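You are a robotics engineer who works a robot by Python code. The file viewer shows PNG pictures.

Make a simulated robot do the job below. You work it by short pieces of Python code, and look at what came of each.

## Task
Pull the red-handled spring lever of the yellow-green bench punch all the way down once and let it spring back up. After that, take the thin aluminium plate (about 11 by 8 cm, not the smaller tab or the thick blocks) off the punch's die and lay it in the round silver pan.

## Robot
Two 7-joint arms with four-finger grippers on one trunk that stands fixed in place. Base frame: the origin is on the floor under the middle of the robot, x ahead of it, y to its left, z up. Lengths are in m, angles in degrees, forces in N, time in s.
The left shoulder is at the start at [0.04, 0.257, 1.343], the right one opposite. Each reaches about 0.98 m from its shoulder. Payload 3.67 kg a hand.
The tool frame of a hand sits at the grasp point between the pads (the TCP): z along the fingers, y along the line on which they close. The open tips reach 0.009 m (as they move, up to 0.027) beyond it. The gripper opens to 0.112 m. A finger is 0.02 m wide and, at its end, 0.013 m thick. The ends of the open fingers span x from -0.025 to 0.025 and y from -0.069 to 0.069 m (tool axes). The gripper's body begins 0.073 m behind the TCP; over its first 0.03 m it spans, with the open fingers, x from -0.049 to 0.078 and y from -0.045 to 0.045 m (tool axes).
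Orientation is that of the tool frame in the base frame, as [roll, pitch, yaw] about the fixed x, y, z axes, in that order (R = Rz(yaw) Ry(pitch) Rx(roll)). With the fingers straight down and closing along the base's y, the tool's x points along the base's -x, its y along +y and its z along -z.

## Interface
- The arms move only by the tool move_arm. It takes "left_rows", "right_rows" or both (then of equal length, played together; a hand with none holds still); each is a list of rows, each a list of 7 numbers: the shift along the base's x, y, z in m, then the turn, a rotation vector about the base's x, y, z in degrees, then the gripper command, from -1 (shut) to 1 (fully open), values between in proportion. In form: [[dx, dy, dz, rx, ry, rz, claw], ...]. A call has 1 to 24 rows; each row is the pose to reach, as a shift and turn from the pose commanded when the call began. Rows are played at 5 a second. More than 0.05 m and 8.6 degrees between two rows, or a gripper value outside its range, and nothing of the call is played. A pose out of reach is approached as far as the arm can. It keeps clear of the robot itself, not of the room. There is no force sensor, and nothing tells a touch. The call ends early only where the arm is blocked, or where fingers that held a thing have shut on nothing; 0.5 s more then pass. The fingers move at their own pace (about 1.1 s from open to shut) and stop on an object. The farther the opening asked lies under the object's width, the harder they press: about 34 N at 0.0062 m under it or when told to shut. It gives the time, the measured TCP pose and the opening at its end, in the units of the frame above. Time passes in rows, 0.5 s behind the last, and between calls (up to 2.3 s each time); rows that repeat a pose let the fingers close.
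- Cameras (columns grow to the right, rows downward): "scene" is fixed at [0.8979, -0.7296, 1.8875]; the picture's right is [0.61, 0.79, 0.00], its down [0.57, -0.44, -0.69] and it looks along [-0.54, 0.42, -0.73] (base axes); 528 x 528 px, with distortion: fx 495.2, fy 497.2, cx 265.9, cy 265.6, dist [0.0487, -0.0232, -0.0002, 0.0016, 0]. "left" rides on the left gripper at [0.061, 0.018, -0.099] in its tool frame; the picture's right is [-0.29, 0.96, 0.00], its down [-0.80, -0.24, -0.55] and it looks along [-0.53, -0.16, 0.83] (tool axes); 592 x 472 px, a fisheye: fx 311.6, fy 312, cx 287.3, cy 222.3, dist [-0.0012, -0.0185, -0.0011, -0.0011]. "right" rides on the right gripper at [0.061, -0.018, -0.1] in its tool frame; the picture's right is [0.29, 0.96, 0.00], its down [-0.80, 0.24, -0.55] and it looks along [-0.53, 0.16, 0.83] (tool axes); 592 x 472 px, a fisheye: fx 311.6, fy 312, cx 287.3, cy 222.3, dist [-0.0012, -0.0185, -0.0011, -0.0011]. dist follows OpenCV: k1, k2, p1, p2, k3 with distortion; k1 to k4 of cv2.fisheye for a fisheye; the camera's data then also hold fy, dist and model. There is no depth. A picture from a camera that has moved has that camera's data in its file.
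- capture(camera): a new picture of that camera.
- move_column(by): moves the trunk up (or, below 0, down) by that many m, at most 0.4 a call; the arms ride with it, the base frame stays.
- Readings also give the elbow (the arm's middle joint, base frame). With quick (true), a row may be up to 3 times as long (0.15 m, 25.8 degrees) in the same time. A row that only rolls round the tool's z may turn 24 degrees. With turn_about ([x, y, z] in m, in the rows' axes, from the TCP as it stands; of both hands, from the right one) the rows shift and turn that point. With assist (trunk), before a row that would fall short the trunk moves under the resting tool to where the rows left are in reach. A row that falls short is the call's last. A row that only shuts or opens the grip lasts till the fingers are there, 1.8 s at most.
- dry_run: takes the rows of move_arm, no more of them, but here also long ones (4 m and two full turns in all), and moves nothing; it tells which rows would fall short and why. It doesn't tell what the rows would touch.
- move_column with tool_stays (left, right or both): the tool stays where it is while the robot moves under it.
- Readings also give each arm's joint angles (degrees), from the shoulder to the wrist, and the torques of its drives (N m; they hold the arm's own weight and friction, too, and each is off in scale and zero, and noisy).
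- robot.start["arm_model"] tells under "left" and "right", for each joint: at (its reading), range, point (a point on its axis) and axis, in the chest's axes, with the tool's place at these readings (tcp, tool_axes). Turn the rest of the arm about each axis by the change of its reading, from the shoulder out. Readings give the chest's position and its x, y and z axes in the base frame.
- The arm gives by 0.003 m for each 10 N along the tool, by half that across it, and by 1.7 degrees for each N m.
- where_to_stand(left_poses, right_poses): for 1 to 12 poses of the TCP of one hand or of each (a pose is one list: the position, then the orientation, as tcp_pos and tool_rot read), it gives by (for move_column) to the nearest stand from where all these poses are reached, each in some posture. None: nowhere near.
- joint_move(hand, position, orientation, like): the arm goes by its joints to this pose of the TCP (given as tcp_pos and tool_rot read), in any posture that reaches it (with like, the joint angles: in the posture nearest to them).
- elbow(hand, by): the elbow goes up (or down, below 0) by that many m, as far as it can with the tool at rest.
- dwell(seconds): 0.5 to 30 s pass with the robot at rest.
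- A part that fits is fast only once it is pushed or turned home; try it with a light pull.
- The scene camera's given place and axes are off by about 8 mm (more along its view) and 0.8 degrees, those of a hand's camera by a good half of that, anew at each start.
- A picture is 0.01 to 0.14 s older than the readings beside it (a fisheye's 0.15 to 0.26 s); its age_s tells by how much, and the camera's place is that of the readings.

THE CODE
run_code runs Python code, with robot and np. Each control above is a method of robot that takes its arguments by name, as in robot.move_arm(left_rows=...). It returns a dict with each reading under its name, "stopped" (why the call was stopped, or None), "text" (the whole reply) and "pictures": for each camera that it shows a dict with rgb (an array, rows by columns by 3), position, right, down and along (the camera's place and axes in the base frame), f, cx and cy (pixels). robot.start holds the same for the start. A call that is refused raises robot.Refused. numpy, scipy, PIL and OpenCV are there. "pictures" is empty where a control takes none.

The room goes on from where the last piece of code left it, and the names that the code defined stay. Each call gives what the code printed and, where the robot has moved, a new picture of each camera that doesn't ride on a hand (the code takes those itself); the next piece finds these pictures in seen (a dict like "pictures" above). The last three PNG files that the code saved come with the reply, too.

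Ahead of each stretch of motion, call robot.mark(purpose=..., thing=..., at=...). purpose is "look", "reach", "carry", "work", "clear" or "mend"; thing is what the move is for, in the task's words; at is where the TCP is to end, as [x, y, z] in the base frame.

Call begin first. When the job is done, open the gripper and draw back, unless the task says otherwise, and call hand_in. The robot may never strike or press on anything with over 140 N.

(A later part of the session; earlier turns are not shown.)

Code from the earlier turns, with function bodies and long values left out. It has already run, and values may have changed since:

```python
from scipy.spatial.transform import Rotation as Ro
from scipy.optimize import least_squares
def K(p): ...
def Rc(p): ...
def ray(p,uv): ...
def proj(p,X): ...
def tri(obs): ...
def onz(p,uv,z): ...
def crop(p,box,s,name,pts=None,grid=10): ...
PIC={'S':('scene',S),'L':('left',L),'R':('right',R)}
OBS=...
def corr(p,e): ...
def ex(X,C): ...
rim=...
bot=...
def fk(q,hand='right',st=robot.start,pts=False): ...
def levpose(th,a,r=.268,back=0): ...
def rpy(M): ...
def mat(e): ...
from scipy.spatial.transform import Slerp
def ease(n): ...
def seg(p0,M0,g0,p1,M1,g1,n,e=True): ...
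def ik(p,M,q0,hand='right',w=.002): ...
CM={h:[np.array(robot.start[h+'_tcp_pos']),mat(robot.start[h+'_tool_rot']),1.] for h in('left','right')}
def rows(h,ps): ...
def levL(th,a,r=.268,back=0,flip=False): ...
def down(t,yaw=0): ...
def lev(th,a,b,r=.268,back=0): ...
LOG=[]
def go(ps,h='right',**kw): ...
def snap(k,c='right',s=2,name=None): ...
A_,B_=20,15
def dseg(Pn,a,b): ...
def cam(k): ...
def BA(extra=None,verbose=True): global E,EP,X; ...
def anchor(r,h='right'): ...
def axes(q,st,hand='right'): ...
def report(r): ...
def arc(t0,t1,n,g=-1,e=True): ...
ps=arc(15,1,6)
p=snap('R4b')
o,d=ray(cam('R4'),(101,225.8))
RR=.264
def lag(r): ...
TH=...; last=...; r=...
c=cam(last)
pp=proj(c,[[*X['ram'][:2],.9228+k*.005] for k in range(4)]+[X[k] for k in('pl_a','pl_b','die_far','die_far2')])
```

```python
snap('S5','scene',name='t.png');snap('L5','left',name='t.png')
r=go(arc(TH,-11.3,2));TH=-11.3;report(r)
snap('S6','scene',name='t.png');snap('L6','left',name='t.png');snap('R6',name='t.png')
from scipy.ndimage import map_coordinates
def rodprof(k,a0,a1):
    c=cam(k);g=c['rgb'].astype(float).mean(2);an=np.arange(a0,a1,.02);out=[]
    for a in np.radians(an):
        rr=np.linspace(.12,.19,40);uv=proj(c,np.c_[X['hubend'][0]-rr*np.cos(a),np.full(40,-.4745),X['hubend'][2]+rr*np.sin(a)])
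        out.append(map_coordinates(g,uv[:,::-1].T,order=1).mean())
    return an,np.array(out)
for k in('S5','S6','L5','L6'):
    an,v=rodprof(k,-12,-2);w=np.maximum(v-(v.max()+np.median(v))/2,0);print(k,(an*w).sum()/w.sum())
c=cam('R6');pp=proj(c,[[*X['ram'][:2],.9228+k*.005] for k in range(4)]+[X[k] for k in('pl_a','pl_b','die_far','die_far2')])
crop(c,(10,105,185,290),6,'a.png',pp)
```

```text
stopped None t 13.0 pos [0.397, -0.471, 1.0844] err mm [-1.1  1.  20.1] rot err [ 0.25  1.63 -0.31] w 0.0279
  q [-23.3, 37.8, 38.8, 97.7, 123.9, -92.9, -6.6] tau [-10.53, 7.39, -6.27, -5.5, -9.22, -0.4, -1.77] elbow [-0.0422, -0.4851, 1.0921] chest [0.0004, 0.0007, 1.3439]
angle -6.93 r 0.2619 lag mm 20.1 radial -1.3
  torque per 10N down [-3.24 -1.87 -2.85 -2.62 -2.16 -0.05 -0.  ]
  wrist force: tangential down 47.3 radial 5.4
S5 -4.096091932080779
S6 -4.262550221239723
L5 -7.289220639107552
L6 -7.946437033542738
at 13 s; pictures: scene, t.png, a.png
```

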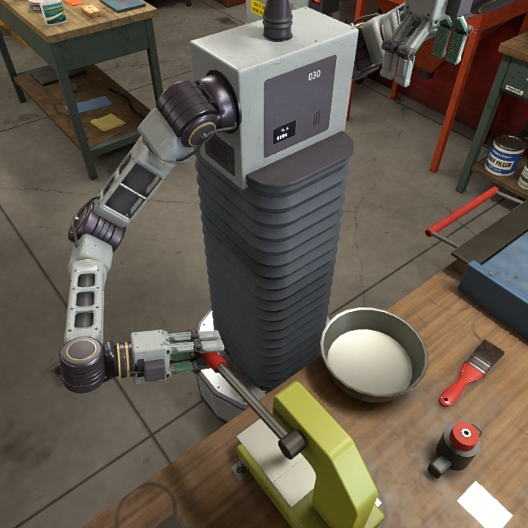

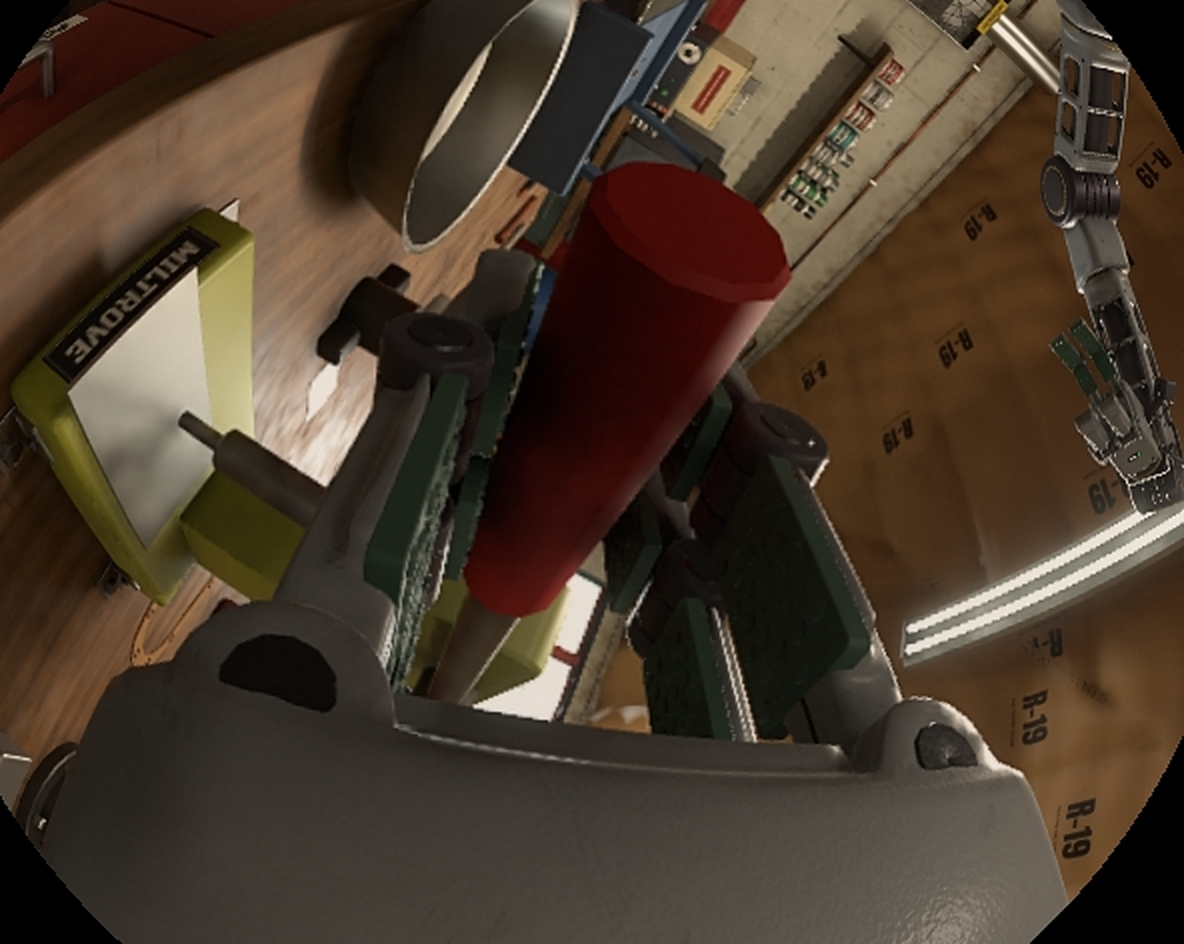

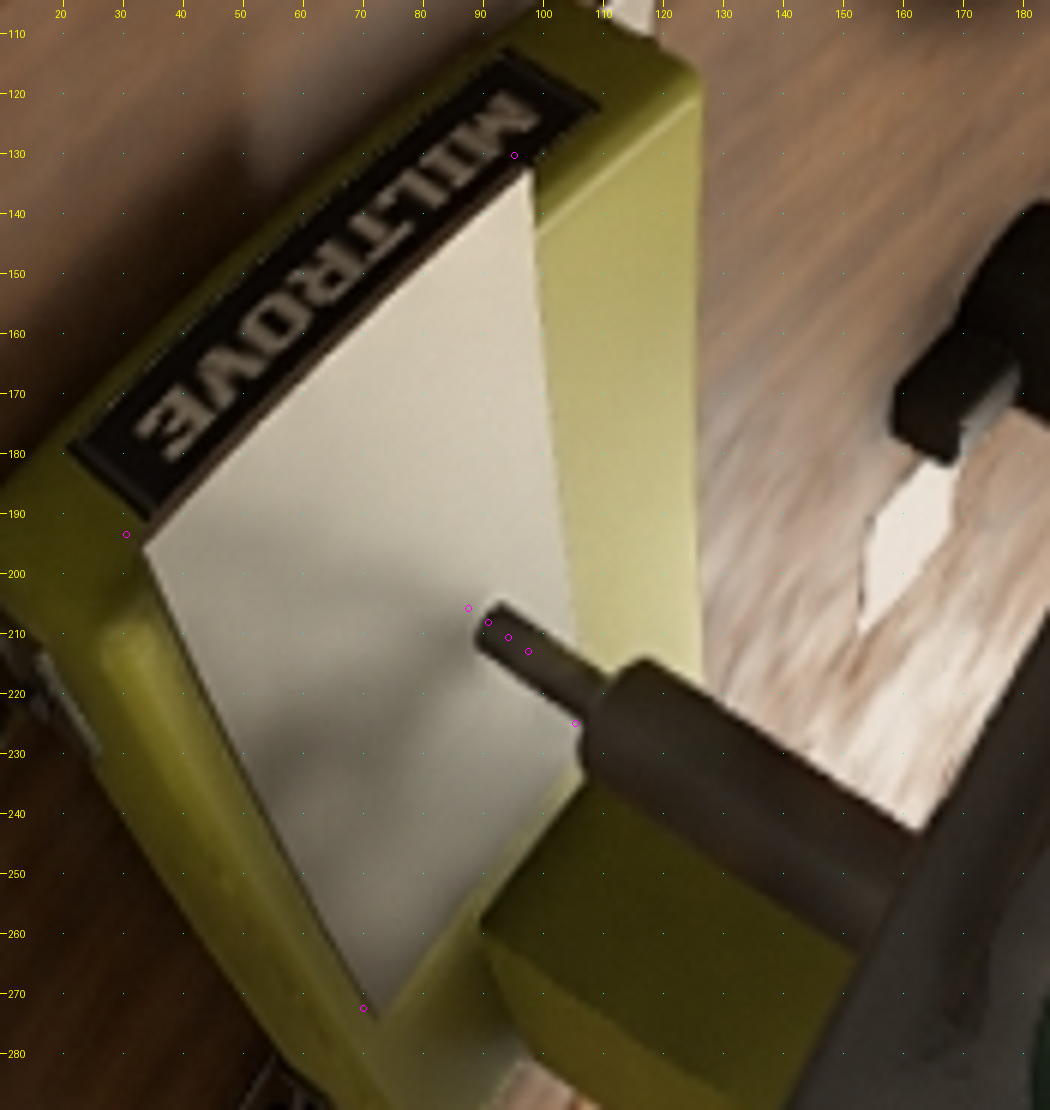

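```python
HUB=np.array([0.653,-0.472,1.121]);RR=.2585
t0=-12.6;n=12
ps=[(*lev(t0+(47.5-t0)*s,A_,B_,RR),g) for s,g in zip(ease(n),[-1,-.45,-.35,-.25,-.15,-.05,.05,.15,.25,.35,.45,.55])]
out=seg(*ps[-1],*lev(47.5,A_,B_,RR,back=.07),.8,4)
print(robot.dry_run(right_rows=rows('right',ps+out))['text'])
robot.mark(purpose='work',thing='red-handled spring lever',at=ps[-1][0].tolist())
r=go(ps);report(r)
snap('R7')
```

```text
every row is in reach
stopped None t 15.9 pos [0.4803, -0.4714, 1.3112] err mm [ 1.9  0.6 -0.4] rot err [ 0.07 -0.11  0.07] w 0.0867
  q [-19.6, 89.6, 28.6, 86.1, 154.6, -94.4, 51.5] tau [13.25, 22.1, 13.05, 0.46, 1.45, 0.11, -0.17] elbow [0.0738, -0.6062, 1.3425] chest [0.0055, -0.0035, 1.3418]
angle 47.76 r 0.2569 lag mm 1.2 radial -1.6
  torque per 10N down [-3.12 -1.86 -3.11  1.16 -1.15 -1.82 -0.  ]
  wrist force: tangential down 0.2 radial 0.4
at 16 s; pictures: scene, R7.png
```

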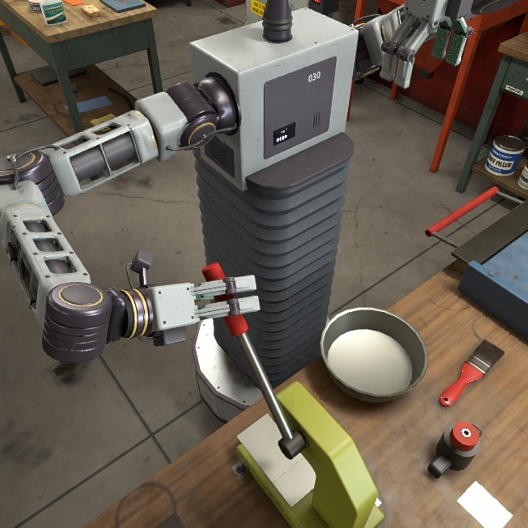

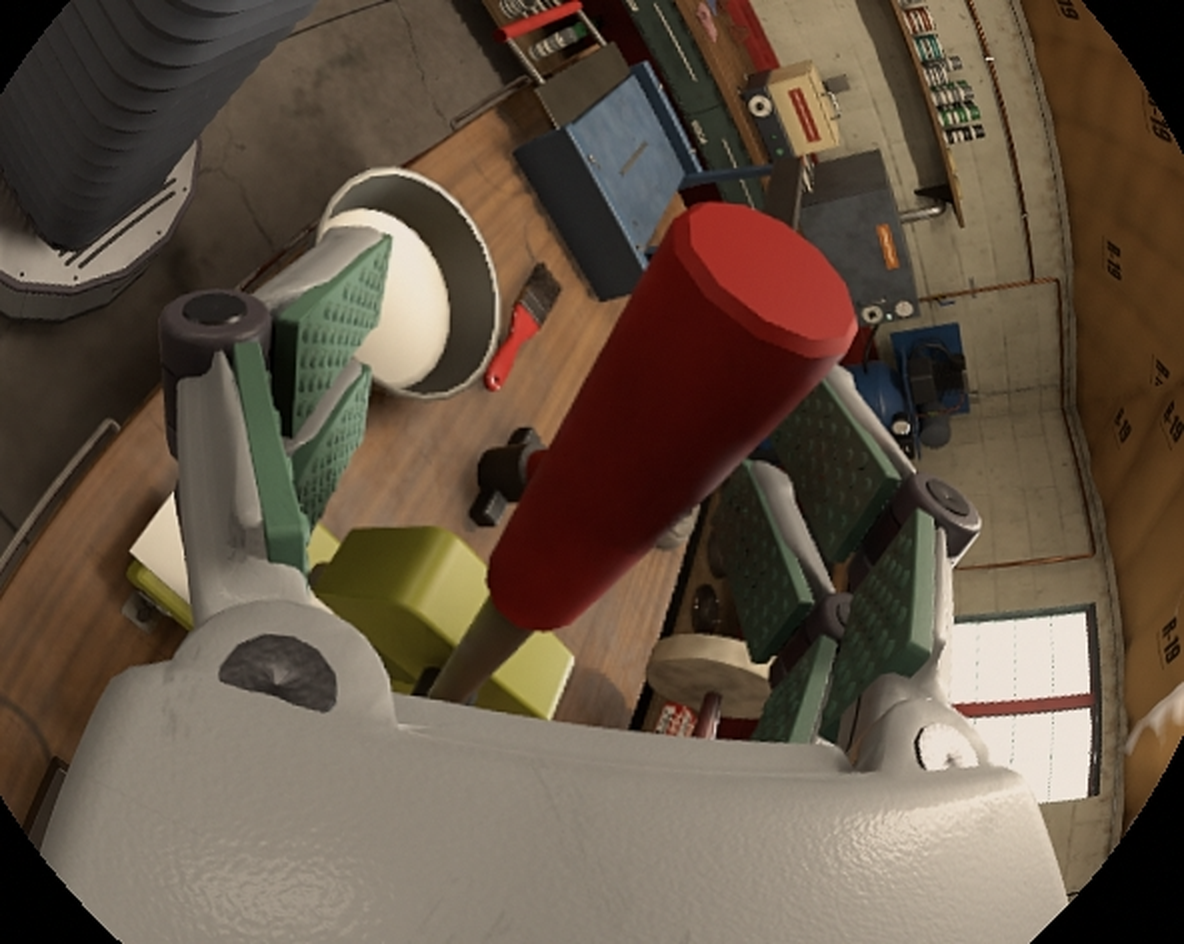

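```python
crop(PIC['R1'][1],(135,105,225,265),7,'a.png')
crop(PIC['R1'][1],(340,165,450,335),6,'b.png')
Sc,Lc,Rcc=cam('S'),cam('L'),cam('R')
for nm,D in(('rim',rim),('bot',bot)):
    def f(x): return [np.hypot(*((lambda o,d:(o+d*(x[2]-o[2])/d[2]))(*ray(cam(k),uv))[:2]-x[:2]))-x[3] for k in D for uv in D[k]]
    o=least_squares(f,[.56,-.15,.9,.1]);print(nm,o.x.round(4),np.std(o.fun))
print('seam',onz(Sc,(272.5,481.7),.923),onz(Sc,(302,458),.923),onz(Rcc,(294,172.5),.923))
print('label',tri([(cam('R3'),(94.5,165.5)),(cam('R4'),(100,141)),(cam('R51'),(109,124))]),tri([(cam('R3'),(82.5,163.5)),(cam('R4'),(86.5,134.5)),(cam('R51'),(93.2,114))]))
print('top front edge',onz(cam('R2'),(110,249),.9205),onz(cam('R2'),(108.3,247.3),.917),onz(cam('R3'),(87,184),.9205),onz(cam('R4'),(91,161),.9205),onz(cam('R4'),(90,157.5),.917))
print('base bottom corner',onz(cam('R3'),(21.5,231),.880),onz(cam('R3'),(91,155),.880),onz(cam('R4'),(11.5,208),.880),onz(cam('R4'),(94,126.5),.880))
print('head',tri([(cam('R1'),(173,254)),(Rcc,(305.5,184))]),tri([(cam('R1'),(191,229.5)),(Rcc,(328,189))]))
```

```text
rim [ 0.5435 -0.131   0.9467  0.1156] 0.0009878612325844869
bot [ 0.5431 -0.1313  0.8902  0.0974] 0.0014045821156256383
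seam [ 0.6232 -0.4857  0.923 ] [ 0.6241 -0.4125  0.923 ] [ 0.6241 -0.4627  0.923 ]
label (array([ 0.5216, -0.3806,  0.9124]), [0.0007, 0.0012, 0.0005]) (array([ 0.5198, -0.3825,  0.8911]), [0.0007, 0.0007, 0.0014])
top front edge [ 0.5277 -0.4067  0.9205] [ 0.5247 -0.4056  0.917 ] [ 0.5272 -0.4046  0.9205] [ 0.5266 -0.4055  0.9205] [ 0.5253 -0.4032  0.917 ]
base bottom corner [ 0.5263 -0.4967  0.88  ] [ 0.527  -0.3604  0.88  ] [ 0.5279 -0.4953  0.88  ] [ 0.5289 -0.362   0.88  ]
head (array([ 0.5722, -0.4586,  1.0788]), [0.0019, 0.0019]) (array([ 0.5794, -0.4055,  1.0614]), [0.0003, 0.0003])
at 16 s; pictures: a.png, b.png
```

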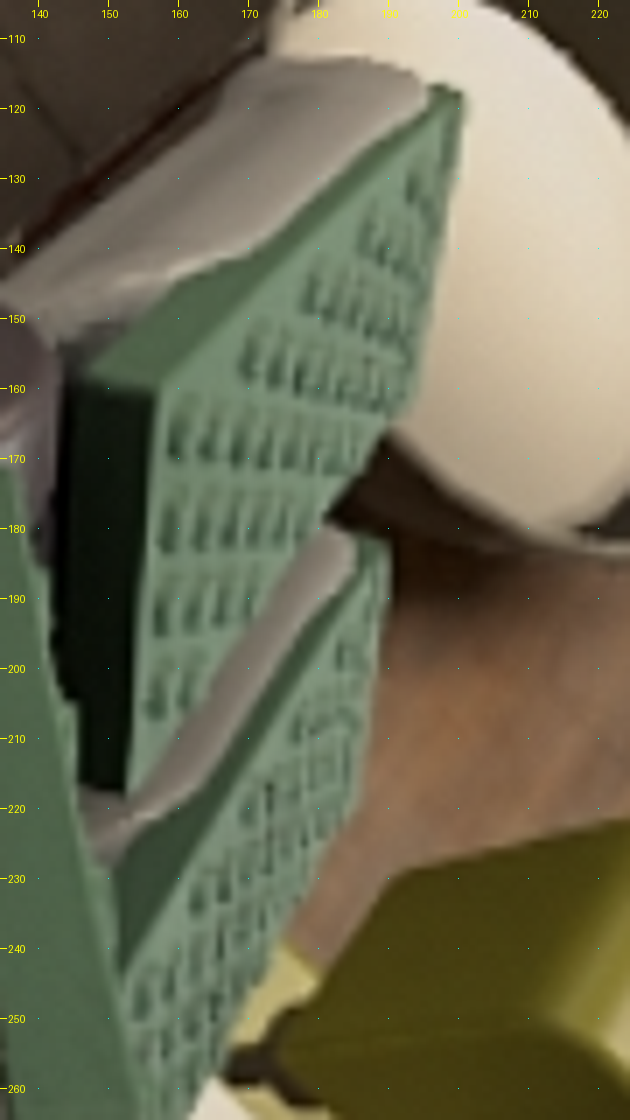

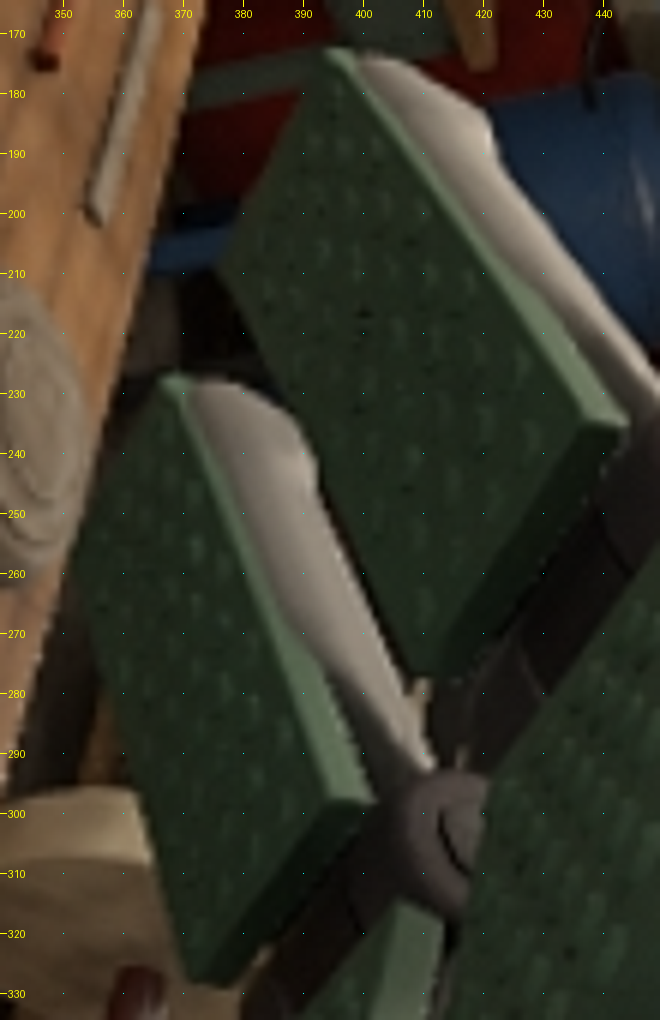

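```python
def toolray(k,r,uv):
    o,d=ray(corr(PIC[k][1],E['right']),uv);M=mat(r['right_tool_rot']);return M.T@(o-np.array(r['right_tcp_pos'])),M.T@d
def ty(k,r,uv,y):
    o,d=toolray(k,r,uv);return (o+d*(y-o[1])/d[1]).round(4)
w=.0829/2
for uv in[(201,117.5),(194.3,160.5),(190.5,182),(185.3,220),(156.8,159.5),(152.5,218)]: print(ty('R1',LOG[0],uv,-w))
for uv in[(393.5,172.3),(375.5,208.5),(366,226.5),(351,258),(437,235),(407.5,276.5)]: print(ty('R1',LOG[0],uv,w))
print('open',ty('R',robot.start,(158,119.5),-.056),ty('R',robot.start,(430,195),.056))
def spline(keys,n):
    from scipy.interpolate import PchipInterpolator
    M0=keys[0][1]
    V=np.array([np.r_[p,Ro.from_matrix(M@M0.T).as_rotvec(degrees=True),g] for p,M,g in keys])
    d=np.maximum(np.linalg.norm(np.diff(V[:,:3],axis=0),axis=1)/.05,np.linalg.norm(np.diff(V[:,3:6],axis=0),axis=1)/8.6)
    s=np.r_[0,np.cumsum(d)];f=PchipInterpolator(s/s[-1],V)
    return [(v[:3],Ro.from_rotvec(v[3:6],degrees=True).as_matrix()@M0,float(np.clip(v[6],-1,1))) for v in f(np.minimum(ease(n),1))]
def steps(ps):
    a=[CM['right']]+list(ps)
    return max(np.linalg.norm(x[0]-y[0]) for x,y in zip(a,a[1:])),max(np.degrees(Ro.from_matrix(x[1]@y[1].T).magnitude()) for x,y in zip(a,a[1:]))
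anchor(LOG[-1])
G=np.array([[x,y,z] for x in(-.025,0,.025) for y in(-.075,-.04,.04,.075) for z in(.02,0,-.03,-.06)]+[[x,y,z] for x in(-.06,0,.085) for y in(-.045,0,.045) for z in(-.073,-.1,-.14)]+[[x,y,z] for x in(-.06,0,.06) for y in(-.06,0,.06) for z in(-.18,-.22,-.28)])
def dbox(Pn,lo,hi): return np.linalg.norm(np.maximum(0,np.maximum(np.array(lo)-Pn,Pn-np.array(hi))),axis=1)
pre=(np.array([.487,-.447,.985]),down(28),.85)
keys=[tuple(CM['right']),(*lev(46,A_,B_,RR,back=.065),.85)]
Mm=Slerp([0,1],Ro.from_matrix([keys[1][1],pre[1]]))
keys+=[(np.array([.455,-.535,1.2]),Mm(.45).as_matrix(),.85),(np.array([.462,-.47,1.05]),Mm(.9).as_matrix(),.85),pre]
ps=spline(keys,18);print(steps(ps),robot.dry_run(right_rows=rows('right',ps))['text'])
q=np.array(LOG[-1]['right_joint angles'])
for p,M,g in ps:
    W=p+G@M.T;q,e=ik(p,M,q)
    print(p.round(3),'lever',(dseg(W,HUB,X['htop']).min()-.014).round(3),'head',dbox(W,[.57,-.49,.98],[.8,-.4,1.15]).min().round(3),'zmin',W[:,2].min().round(3),q.round(0))
```

```text
[ 0.0222 -0.0414  0.0236]
[ 0.0013 -0.0414  0.0261]
[-0.0093 -0.0414  0.0252]
[-0.0309 -0.0414  0.0252]
[ 0.0245 -0.0414 -0.0264]
[ 0.0055 -0.0414 -0.0264]
[0.0241 0.0415 0.0178]
[0.0051 0.0414 0.018 ]
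[-0.0053  0.0414  0.0182]
[-0.0238  0.0414  0.0167]
[ 0.0249  0.0415 -0.0283]
[ 0.0064  0.0414 -0.0273]
open [ 0.0208 -0.056   0.0157] [0.0248 0.056  0.0044]
(np.float64(0.034932467673174344), np.float64(8.431487081171156)) every row is in reach
[ 0.478 -0.486  1.318] lever 0.014 head 0.156 zmin 1.245 [-21.  92.  28.  82. 157. -96.  49.]
[ 0.473 -0.516  1.329] lever 0.013 head 0.169 zmin 1.256 [ -21.   93.   28.   77.  158. -100.   47.]
[ 0.468 -0.531  1.333] lever 0.018 head 0.177 zmin 1.259 [ -20.   93.   29.   75.  157. -102.   46.]
[ 0.465 -0.533  1.324] lever 0.011 head 0.172 zmin 1.249 [ -19.   91.   29.   76.  153. -102.   44.]
[ 0.461 -0.534  1.304] lever 0.006 head 0.161 zmin 1.23 [ -19.   89.   30.   79.  146. -102.   41.]
[ 0.459 -0.534  1.279] lever -0.013 head 0.148 zmin 1.205 [ -18.   86.   32.   82.  138. -102.   38.]
[ 0.457 -0.535  1.251] lever 0.0 head 0.128 zmin 1.18 [ -19.   82.   34.   86.  129. -100.   34.]
[ 0.455 -0.535  1.222] lever 0.014 head 0.107 zmin 1.156 [-20.  79.  36.  91. 120. -99.  30.]
[ 0.455 -0.535  1.197] lever 0.027 head 0.092 zmin 1.137 [-21.  76.  38.  95. 112. -97.  27.]
[ 0.455 -0.531  1.175] lever 0.034 head 0.08 zmin 1.119 [-23.  73.  39. 100. 105. -95.  24.]
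[ 0.456 -0.523  1.152] lever 0.041 head 0.071 zmin 1.099 [-25.  70.  39. 105.  98. -92.  23.]
[ 0.457 -0.511  1.129] lever 0.041 head 0.071 zmin 1.079 [-28.  68.  39. 110.  91. -88.  21.]
[ 0.458 -0.497  1.105] lever 0.02 head 0.073 zmin 1.059 [-30.  66.  38. 115.  84. -83.  21.]
[ 0.46  -0.483  1.08 ] lever 0.018 head 0.073 zmin 1.038 [-32.  65.  36. 120.  76. -79.  21.]
[ 0.462 -0.471  1.052] lever 0.042 head 0.074 zmin 1.014 [-34.  64.  32. 123.  68. -73.  21.]
[ 0.471 -0.459  1.02 ] lever 0.064 head 0.067 zmin 0.987 [-34.  65.  25. 123.  60. -67.  24.]
[ 0.482 -0.451  0.997] lever 0.079 head 0.057 zmin 0.966 [-31.  67.  18. 122.  55. -63.  27.]
[ 0.487 -0.447  0.985] lever 0.087 head 0.052 zmin 0.956 [-29.  68.  13. 122.  52. -61.  28.]
at 16 s; pictures: scene
```

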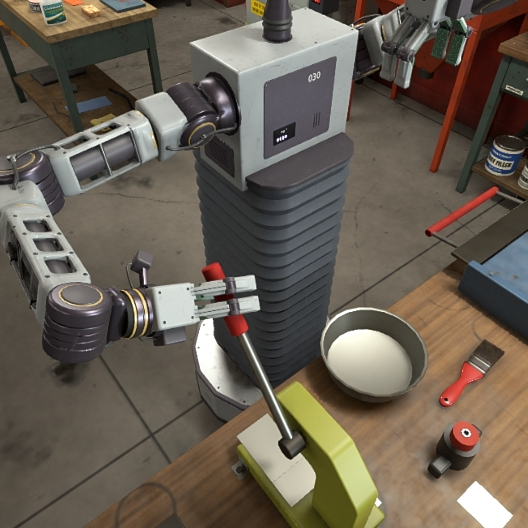

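```python
pre=(np.array([.480,-.447,.982]),down(28),.85)
keys=[tuple(CM['right']),(*lev(47,A_,B_,RR,back=.08),.7)]
Mm=Slerp([0,1],Ro.from_matrix([keys[1][1],pre[1]]))
keys+=[(np.array([.42,-.56,1.22]),Mm(.35).as_matrix(),.85),(np.array([.44,-.48,1.06]),Mm(.85).as_matrix(),.85),pre]
ps=spline(keys,20);tx=robot.dry_run(right_rows=rows('right',ps))['text'];print(steps(ps),tx)
cl=[]
for a,b in zip(ps,ps[1:]):
    cl.append(min(dseg(p+G@M.T,HUB,X['htop']).min()-.014 for p,M,g in seg(*a,*b,4,False)))
print(np.round(cl,3))
if min(cl[3:])>.025 and tx.startswith('every'):
    robot.mark(purpose='reach',thing='thin aluminium plate',at=pre[0].tolist())
    r=go(ps);snap('R8')
```

```text
(np.float64(0.03488001238050723), np.float64(7.715435003722449)) every row is in reach
[0.016 0.02  0.033 0.026 0.013 0.011 0.029 0.044 0.057 0.064 0.065 0.069
 0.047 0.034 0.035 0.04  0.064 0.078 0.089]
at 16 s; pictures: scene
```

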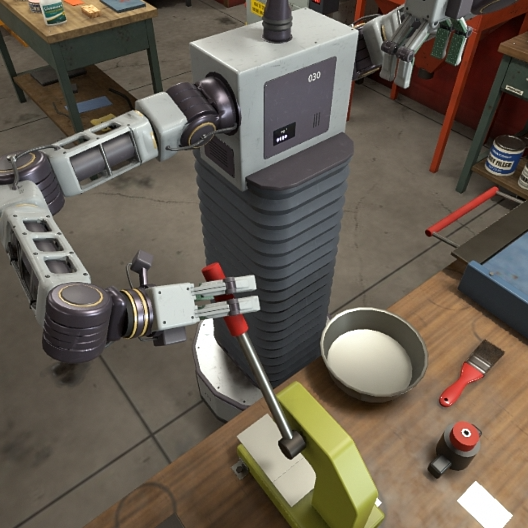

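```python
k1=lev(47,A_,B_,RR,back=.085);k1=(k1[0]+[0,-.015,-.005],k1[1],.6)
keys=[tuple(CM['right']),k1,(np.array([.42,-.575,1.22]),Mm(.35).as_matrix(),.75),(np.array([.435,-.485,1.06]),Mm(.85).as_matrix(),.85),pre]
ps=spline(keys,20);tx=robot.dry_run(right_rows=rows('right',ps))['text'];print(steps(ps),tx)
cl=[]
for a,b in zip(ps,ps[1:]):
    cl.append(min(dseg(p+G@M.T,HUB,X['htop']).min()-.014 for p,M,g in seg(*a,*b,4,False)))
print(np.round(cl,3))
if min(cl[3:])>.022 and tx.startswith('every'):
    robot.mark(purpose='reach',thing='thin aluminium plate',at=pre[0].tolist())
    r=go(ps);snap('R8')
```

```text
(np.float64(0.03720331231926335), np.float64(8.006601911009755)) every row is in reach
[0.015 0.021 0.042 0.045 0.032 0.027 0.034 0.052 0.063 0.072 0.074 0.074
 0.056 0.041 0.041 0.045 0.066 0.08  0.089]
stopped None t 20.9 pos [0.4787, -0.4449, 0.9832] err mm [-1.3  2.1  1.2] rot err [ 0.18 -0.   -0.01] w 0.1034
  q [-28.3, 60.7, 15.9, 123.8, 49.2, -65.9, 24.2] tau [8.69, 15.57, 11.51, 5.47, -0.24, 0.63, -0.17] elbow [-0.0118, -0.5676, 1.1848] chest [0.0049, -0.0024, 1.3441]
at 21 s; pictures: scene, R8.png
```

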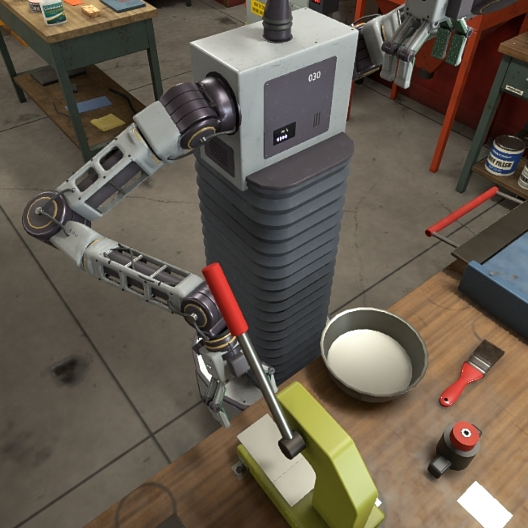

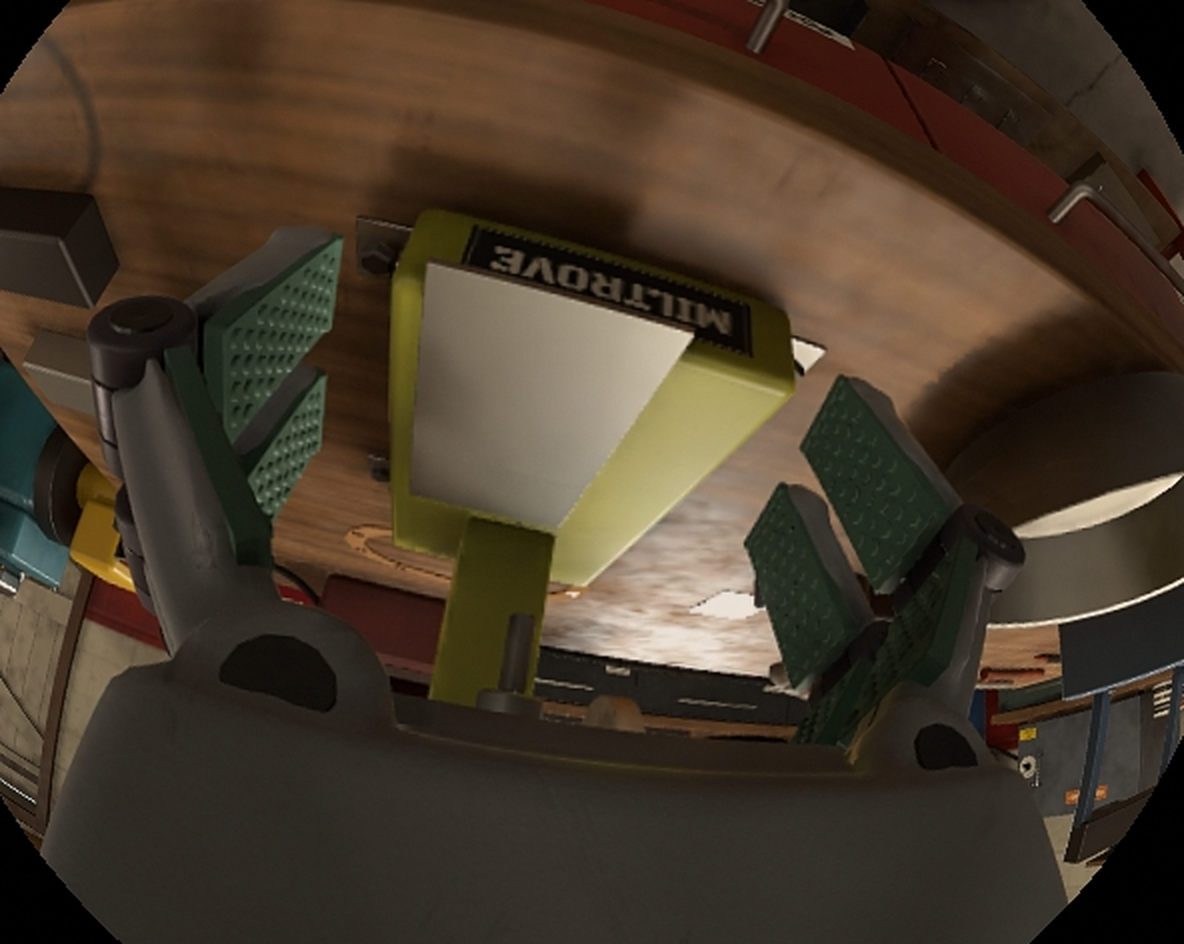

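```python
def avg(k,c='right',n=4):
    p=snap(k,c,name='t.png');a=[p['rgb'].astype(float)]+[robot.capture(camera=c)['pictures'][c]['rgb'].astype(float) for i in range(n-1)]
    p['rgb']=np.mean(a,0).astype(np.uint8);return p
avg('R8');avg('S8','scene')
c=cam('R8');pp=proj(c,[X[k] for k in('pl_a','pl_b','die_far','die_far2','bolt','ram')]+[[.5235,-.487,.9205],[.5235,-.407,.9205],[.624,-.487,.923],[.624,-.407,.923]]);print(pp.round(1))
crop(c,(150,95,300,275),6,'a.png',pp)
crop(c,(270,130,440,320),6,'b.png',pp)
r=LOG[-1];M=mat(r['right_tool_rot']);p=np.array(r['right_tcp_pos'])
pp=proj(cam('S8'),[p+M@[x,y,.013] for x in(-.025,-.005,.005,.025) for y in(-.0517,.0517)])
crop(cam('S8'),(185,350,305,460),8,'c.png',pp)
```

```text
[[214.6 129.8]
 [347.4 165.1]
 [205.5 245.8]
 [279.4 262.2]
 [188.9 130.5]
 [261.7 305.2]
 [213.6 144.3]
 [338.2 176.8]
 [206.9 221.9]
 [294.6 242.4]]
at 21 s; pictures: a.png, b.png, c.png
```

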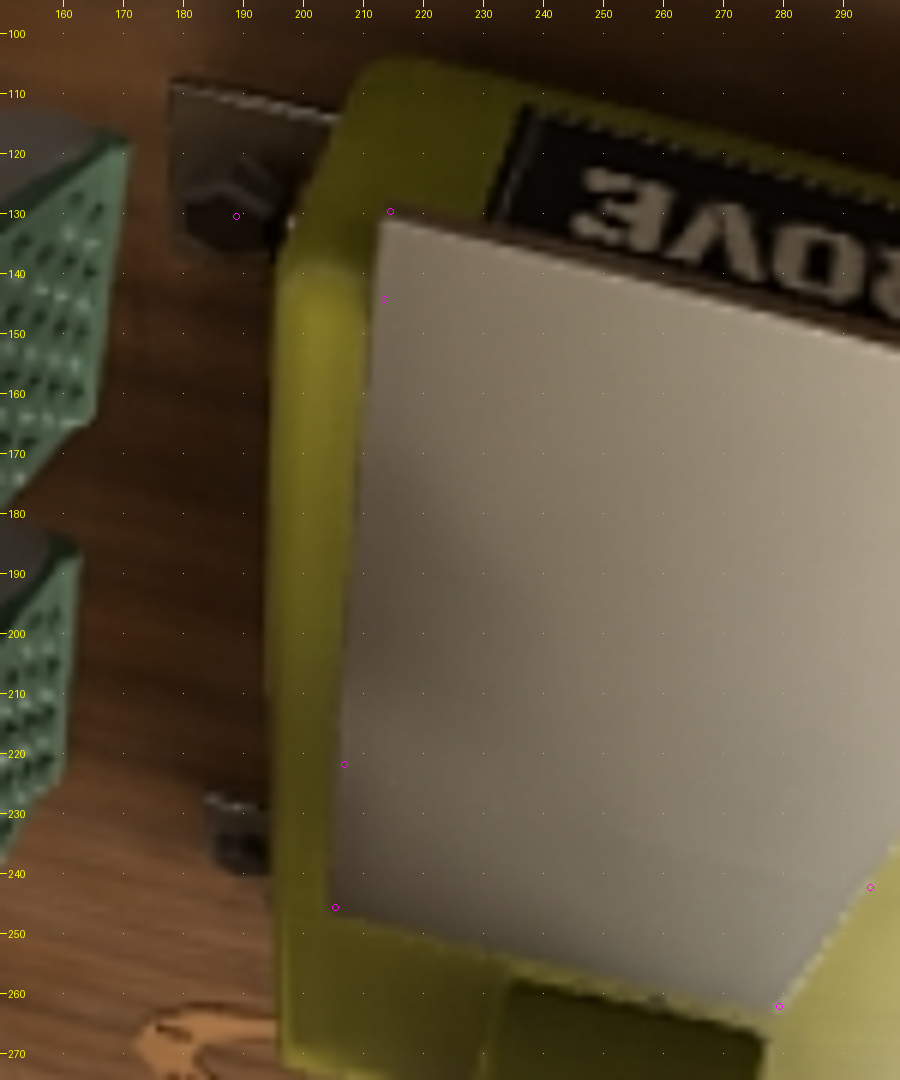

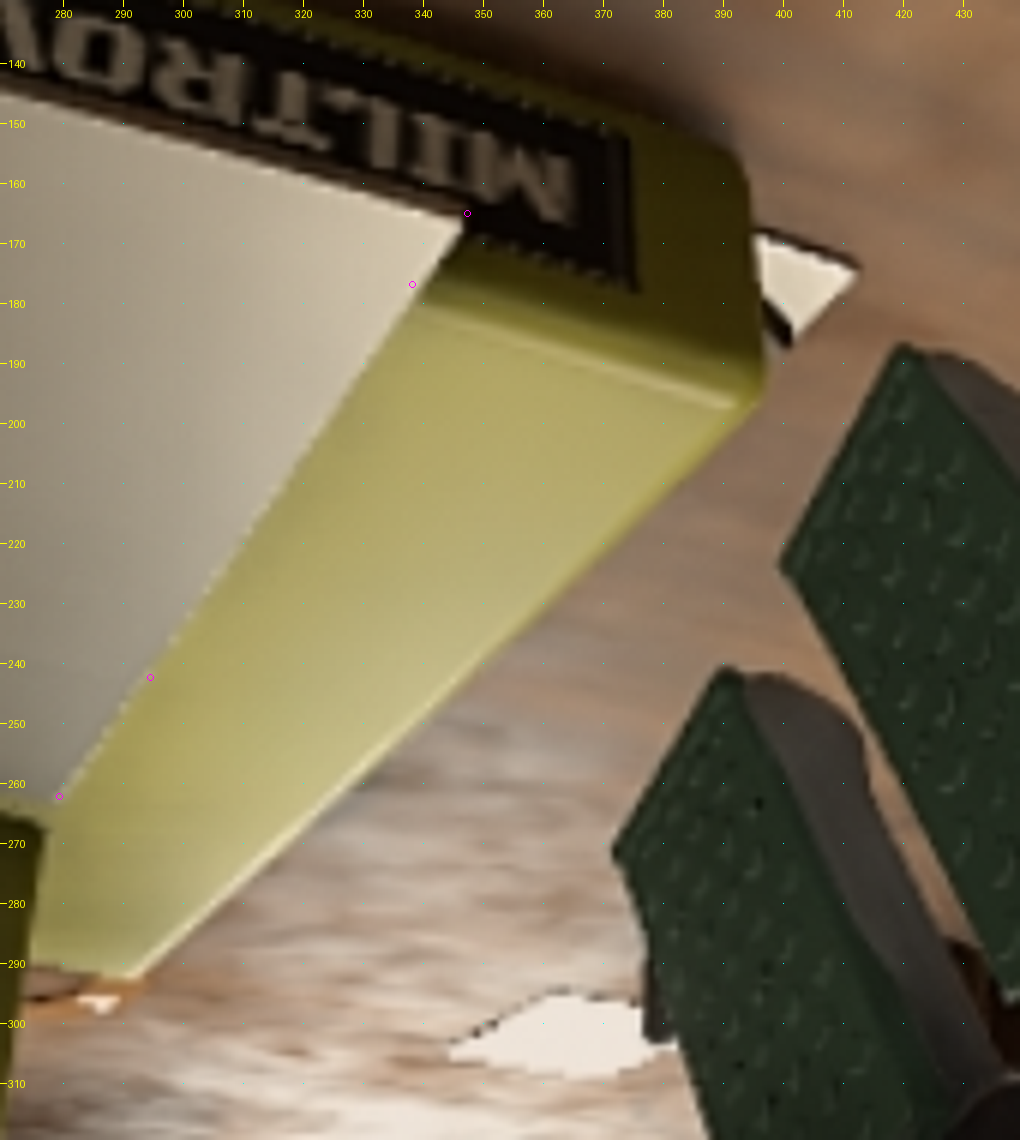

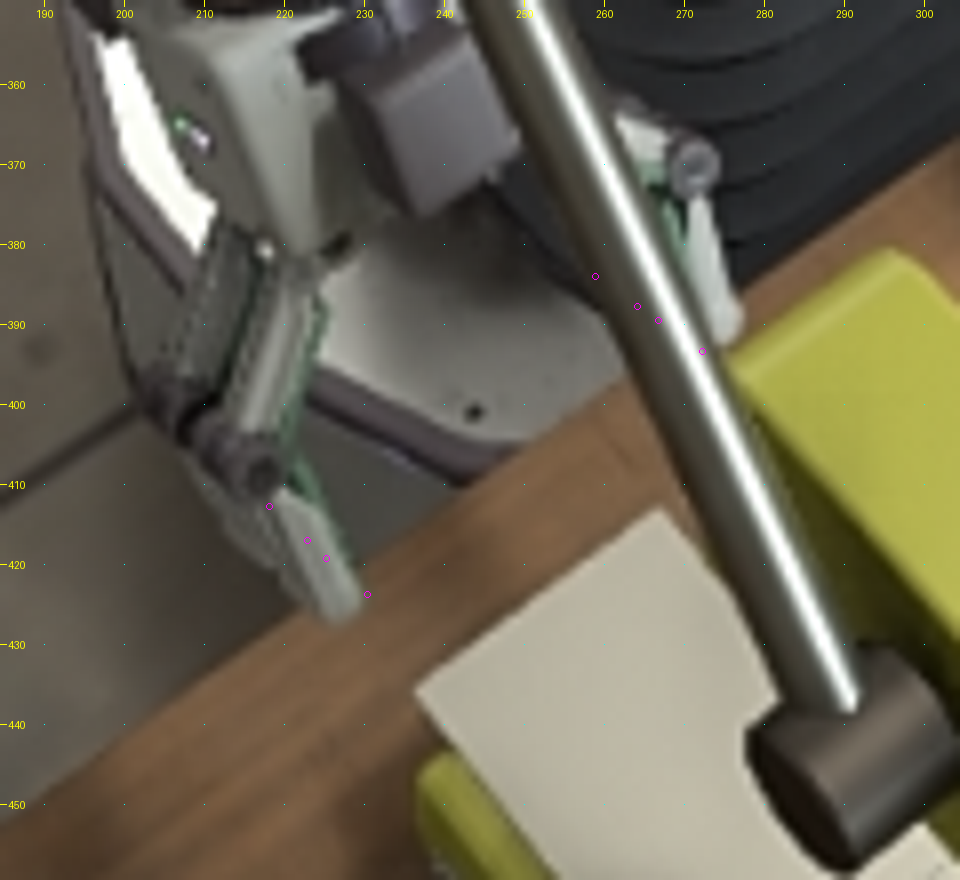

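```python
OBS['pl_a']['R8']=(212.8,131.3);OBS['pl_b']['R8']=(347.2,166.3);OBS['die_far']['R8']=(204.2,246.5);OBS['die_far2']['R8']=(278.7,263.7);OBS['bolt']['R8']=(187.5,131.3)
OBS['lab1']={'R8':(376,178.3),'R3':(94.5,165.5),'R4':(100,141)};OBS['lab2']={'R8':(374.5,151.5),'R3':(82.5,163.5),'R4':(86.5,134.5)}
r8=LOG[-1]
TIPS={'R1':(LOG[0],[(201,117.5),(194.3,160.5),(190.5,182),(185.3,220)],[(393.5,172.3),(375.5,208.5),(366,226.5),(351,258)]),
'R8':(r8,[(171.5,118.3),(165.3,164),(163,186.5),(159.5,224)],[(419.3,186.3),(399,223.5),(389.7,240),(371.3,271.5)])}
def tips(k,c):
    r,a,b=TIPS[k];M=mat(r['right_tool_rot']);out=[]
    for uvs in(a,b):
        for x,uv in zip((.025,.005,-.005,-.025),uvs):
            o,d=ray(c,uv);o=M.T@(o-np.array(r['right_tcp_pos']));d=M.T@d;out.append(o+d*(x-o[0])/d[0])
    return np.array(out)
BA(ex)
for k in TIPS: print(k,(tips(k,corr(PIC[k][1],E['right']))*1000).round(1))
for s,i in((-1,1),(1,2)):
    for uv in TIPS['R8'][i]: print(ty('R8',r8,uv,s*.0517))
```

```text
cost 39.21554473558544
scene [ 4.7 -0.6 12.4] [0.46 0.69 0.34]
left [-5.9 -1.5 -5.3] [ 0.06 -0.57 -0.38]
right [2.  0.4 2.8] [-0.3   0.1   0.41]
R [-0.3  0.5  0.1] [-0.01 -0.07  0.01]
R1 [0.4 0.4 0.1] [-0.08  0.14 -0.03]
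R2 [-0.2 -0.4 -0.2] [ 0.04 -0.03  0.03]
R3 [-0.2  0.3  0.2] [-0.    0.03 -0.03]
R4 [ 0.4 -0.8 -0.7] [ 0.05 -0.05  0.09]
R8 [0.1 0.  0.6] [-0.03  0.   -0.02]
pl_a [ 0.5093 -0.4859  0.9241] {'S': [0.0, 0.0], 'R': [0.1, -0.0], 'L': [0.4, 0.0], 'R2': [-0.0, -0.1], 'R3': [-0.2, -0.1], 'R4': [0.1, 0.5], 'R8': [0.1, -0.2]}
pl_b [ 0.5091 -0.4067  0.924 ] {'S': [0.3, 0.1], 'R': [0.2, -0.1], 'L': [-0.5, 0.2], 'R2': [-0.1, -0.0], 'R3': [-0.5, 0.3], 'R4': [0.1, -0.1], 'R8': [0.1, 0.2]}
die_far [ 0.6776 -0.4865  0.9251] {'S': [-0.4, 0.0], 'R': [-0.0, 0.2], 'R3': [0.5, -0.2], 'R4': [-0.8, 0.1], 'R8': [0.2, 0.2]}
bolt [ 0.5537 -0.5125  0.8894] {'S': [0.2, -0.1], 'R': [-0.2, -0.0], 'R2': [-0.0, 0.1], 'R3': [-0.0, -0.1], 'R8': [-0.0, 0.0]}
bolt2 [ 0.5533 -0.3461  0.8894] {'L': [0.1, 0.3], 'R': [-0.2, -0.3], 'R2': [0.1, -0.2]}
valve [ 0.7924 -0.1509  0.9753] {'S': [-0.2, -0.0], 'R': [-0.1, -0.0], 'L': [0.2, -0.3], 'R1': [0.4, 0.3]}
tab_a [ 0.8524 -0.2202  0.883 ] {'S': [0.2, -0.0], 'R': [-0.3, 0.4], 'L': [-0.3, -0.7]}
tab_b [ 0.8526 -0.161   0.883 ] {'S': [-0.2, 0.4], 'R': [0.4, -0.0], 'R1': [0.1, -0.1]}
tab_c [ 0.9323 -0.1597  0.8829] {'S': [-0.2, 0.0], 'R': [-0.2, -0.2], 'L': [0.3, 0.4], 'R1': [0.2, -0.3]}
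tab_d [ 0.9338 -0.2203  0.8829] {'R': [0.1, -0.0], 'L': [-0.1, 0.1]}
bhole [ 0.7116 -0.0724  0.8983] {'S': [0.1, -0.1], 'L': [-0.0, -0.1], 'R': [-0.2, 0.0]}
br1 [0.6688 0.1328 0.8936] {'S': [-0.2, 0.0], 'L': [0.2, 0.1]}
br2 [0.7183 0.1367 0.8958] {'S': [0.1, -0.0], 'L': [-0.1, -0.1]}
htop [ 0.4533 -0.4728  1.3605] {'S': [-0.6, -0.7], 'R': [0.3, 0.7], 'L': [0.2, 0.1], 'R1': [-0.3, 0.2]}
hbot [ 0.524  -0.4742  1.2762] {'S': [0.4, 1.4], 'R': [-0.7, -0.9], 'L': [-0.4, -0.3], 'R1': [0.6, -0.5]}
hubend [ 0.653  -0.4886  1.1217] {'S': [0.5, -0.6], 'R': [0.5, -0.0], 'R1': [-0.4, 0.9]}
ram [ 0.6017 -0.43    0.9916] {'R': [-0.1, 0.3], 'L': [-0.1, -0.3], 'R1': [-0.0, 0.0]}
die_far2 [ 0.6782 -0.4079  0.925 ] {'R1': [-0.1, -0.1], 'L': [0.0, 0.2], 'R8': [0.0, -0.0]}
ram3 [ 0.6013 -0.4295  0.953 ] {'R3': [-0.0, -0.1], 'L3': [-0.1, 0.2]}
lab1 [ 0.523  -0.3799  0.9136] {'R8': [-0.0, -0.2], 'R3': [-0.3, 0.6], 'R4': [0.6, -0.3]}
lab2 [ 0.5239 -0.3797  0.889 ] {'R8': [-0.4, 0.1], 'R3': [0.6, -0.3], 'R4': [-0.3, -0.4]}
R1 [[ 25.  -37.9  12.9]
 [  5.  -38.4  17.7]
 [ -5.  -38.6  17.4]
 [-25.  -38.6  17.5]
 [ 25.   39.2  12.8]
 [  5.   41.4  17.3]
 [ -5.   41.1  17.2]
 [-25.   42.5  18.3]]
R8 [[ 25.  -47.5   3. ]
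 [  5.  -48.8   6.9]
 [ -5.  -48.8   6.8]
 [-25.  -49.6   8.1]
 [ 25.   48.2   3.8]
 [  5.   50.    7. ]
 [ -5.   50.8   8.3]
 [-25.   51.1   8.7]]
[ 0.0202 -0.0517  0.0169]
[ 0.     -0.0517  0.0165]
[-0.0109 -0.0517  0.0164]
[-0.0305 -0.0517  0.0151]
[0.0231 0.0517 0.0094]
[0.0036 0.0517 0.0097]
[-0.0058  0.0517  0.0097]
[-0.0257  0.0517  0.0096]
at 21 s; pictures: none, as the robot has not moved
```

```python
anchor(LOG[-1]);Mg=down(28)
C=np.array([.5235,-.4463,.922]);tg=C-Mg@np.array([.006,.001,.0215]);print(tg)
ps=seg(*CM['right'],tg,Mg,.65,6)
robot.mark(purpose='reach',thing='thin aluminium plate',at=tg.tolist())
r=go(ps);avg('R9');avg('S9','scene')
c=cam('R9');pp=proj(c,[X[k] for k in('pl_a','pl_b','die_far','die_far2','bolt','lab1','lab2')]+[[.5235,-.487,.922],[.5235,-.407,.922]]);print(pp.round(1))
crop(c,(140,85,270,235),7,'a.png',pp)
crop(c,(330,130,470,280),7,'b.png',pp)
crop(cam('S9'),(195,370,305,480),8,'c.png')
```

```text
[ 0.51870405 -0.4473      0.9438002 ]
stopped None t 22.5 pos [0.5189, -0.4496, 0.9426] err mm [ 0.2 -2.3 -1.2] rot err [-0.18 -0.3   0.11] w 0.0937
  q [-14.7, 61.4, 0.3, 114.4, 46.7, -61.7, 24.2] tau [10.47, 16.94, 11.79, 6.69, -0.26, 0.76, -0.15] elbow [0.0257, -0.5646, 1.1711] chest [0.0051, -0.0015, 1.3427]
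[[202.4 135.5]
 [395.8 189.5]
 [198.9 272.4]
 [287.8 292.5]
 [172.9 133.8]
 [425.2 202.2]
 [419.4 165.1]
 [200.2 154.2]
 [378.5 202.3]]
at 23 s; pictures: scene, a.png, b.png, c.png
```

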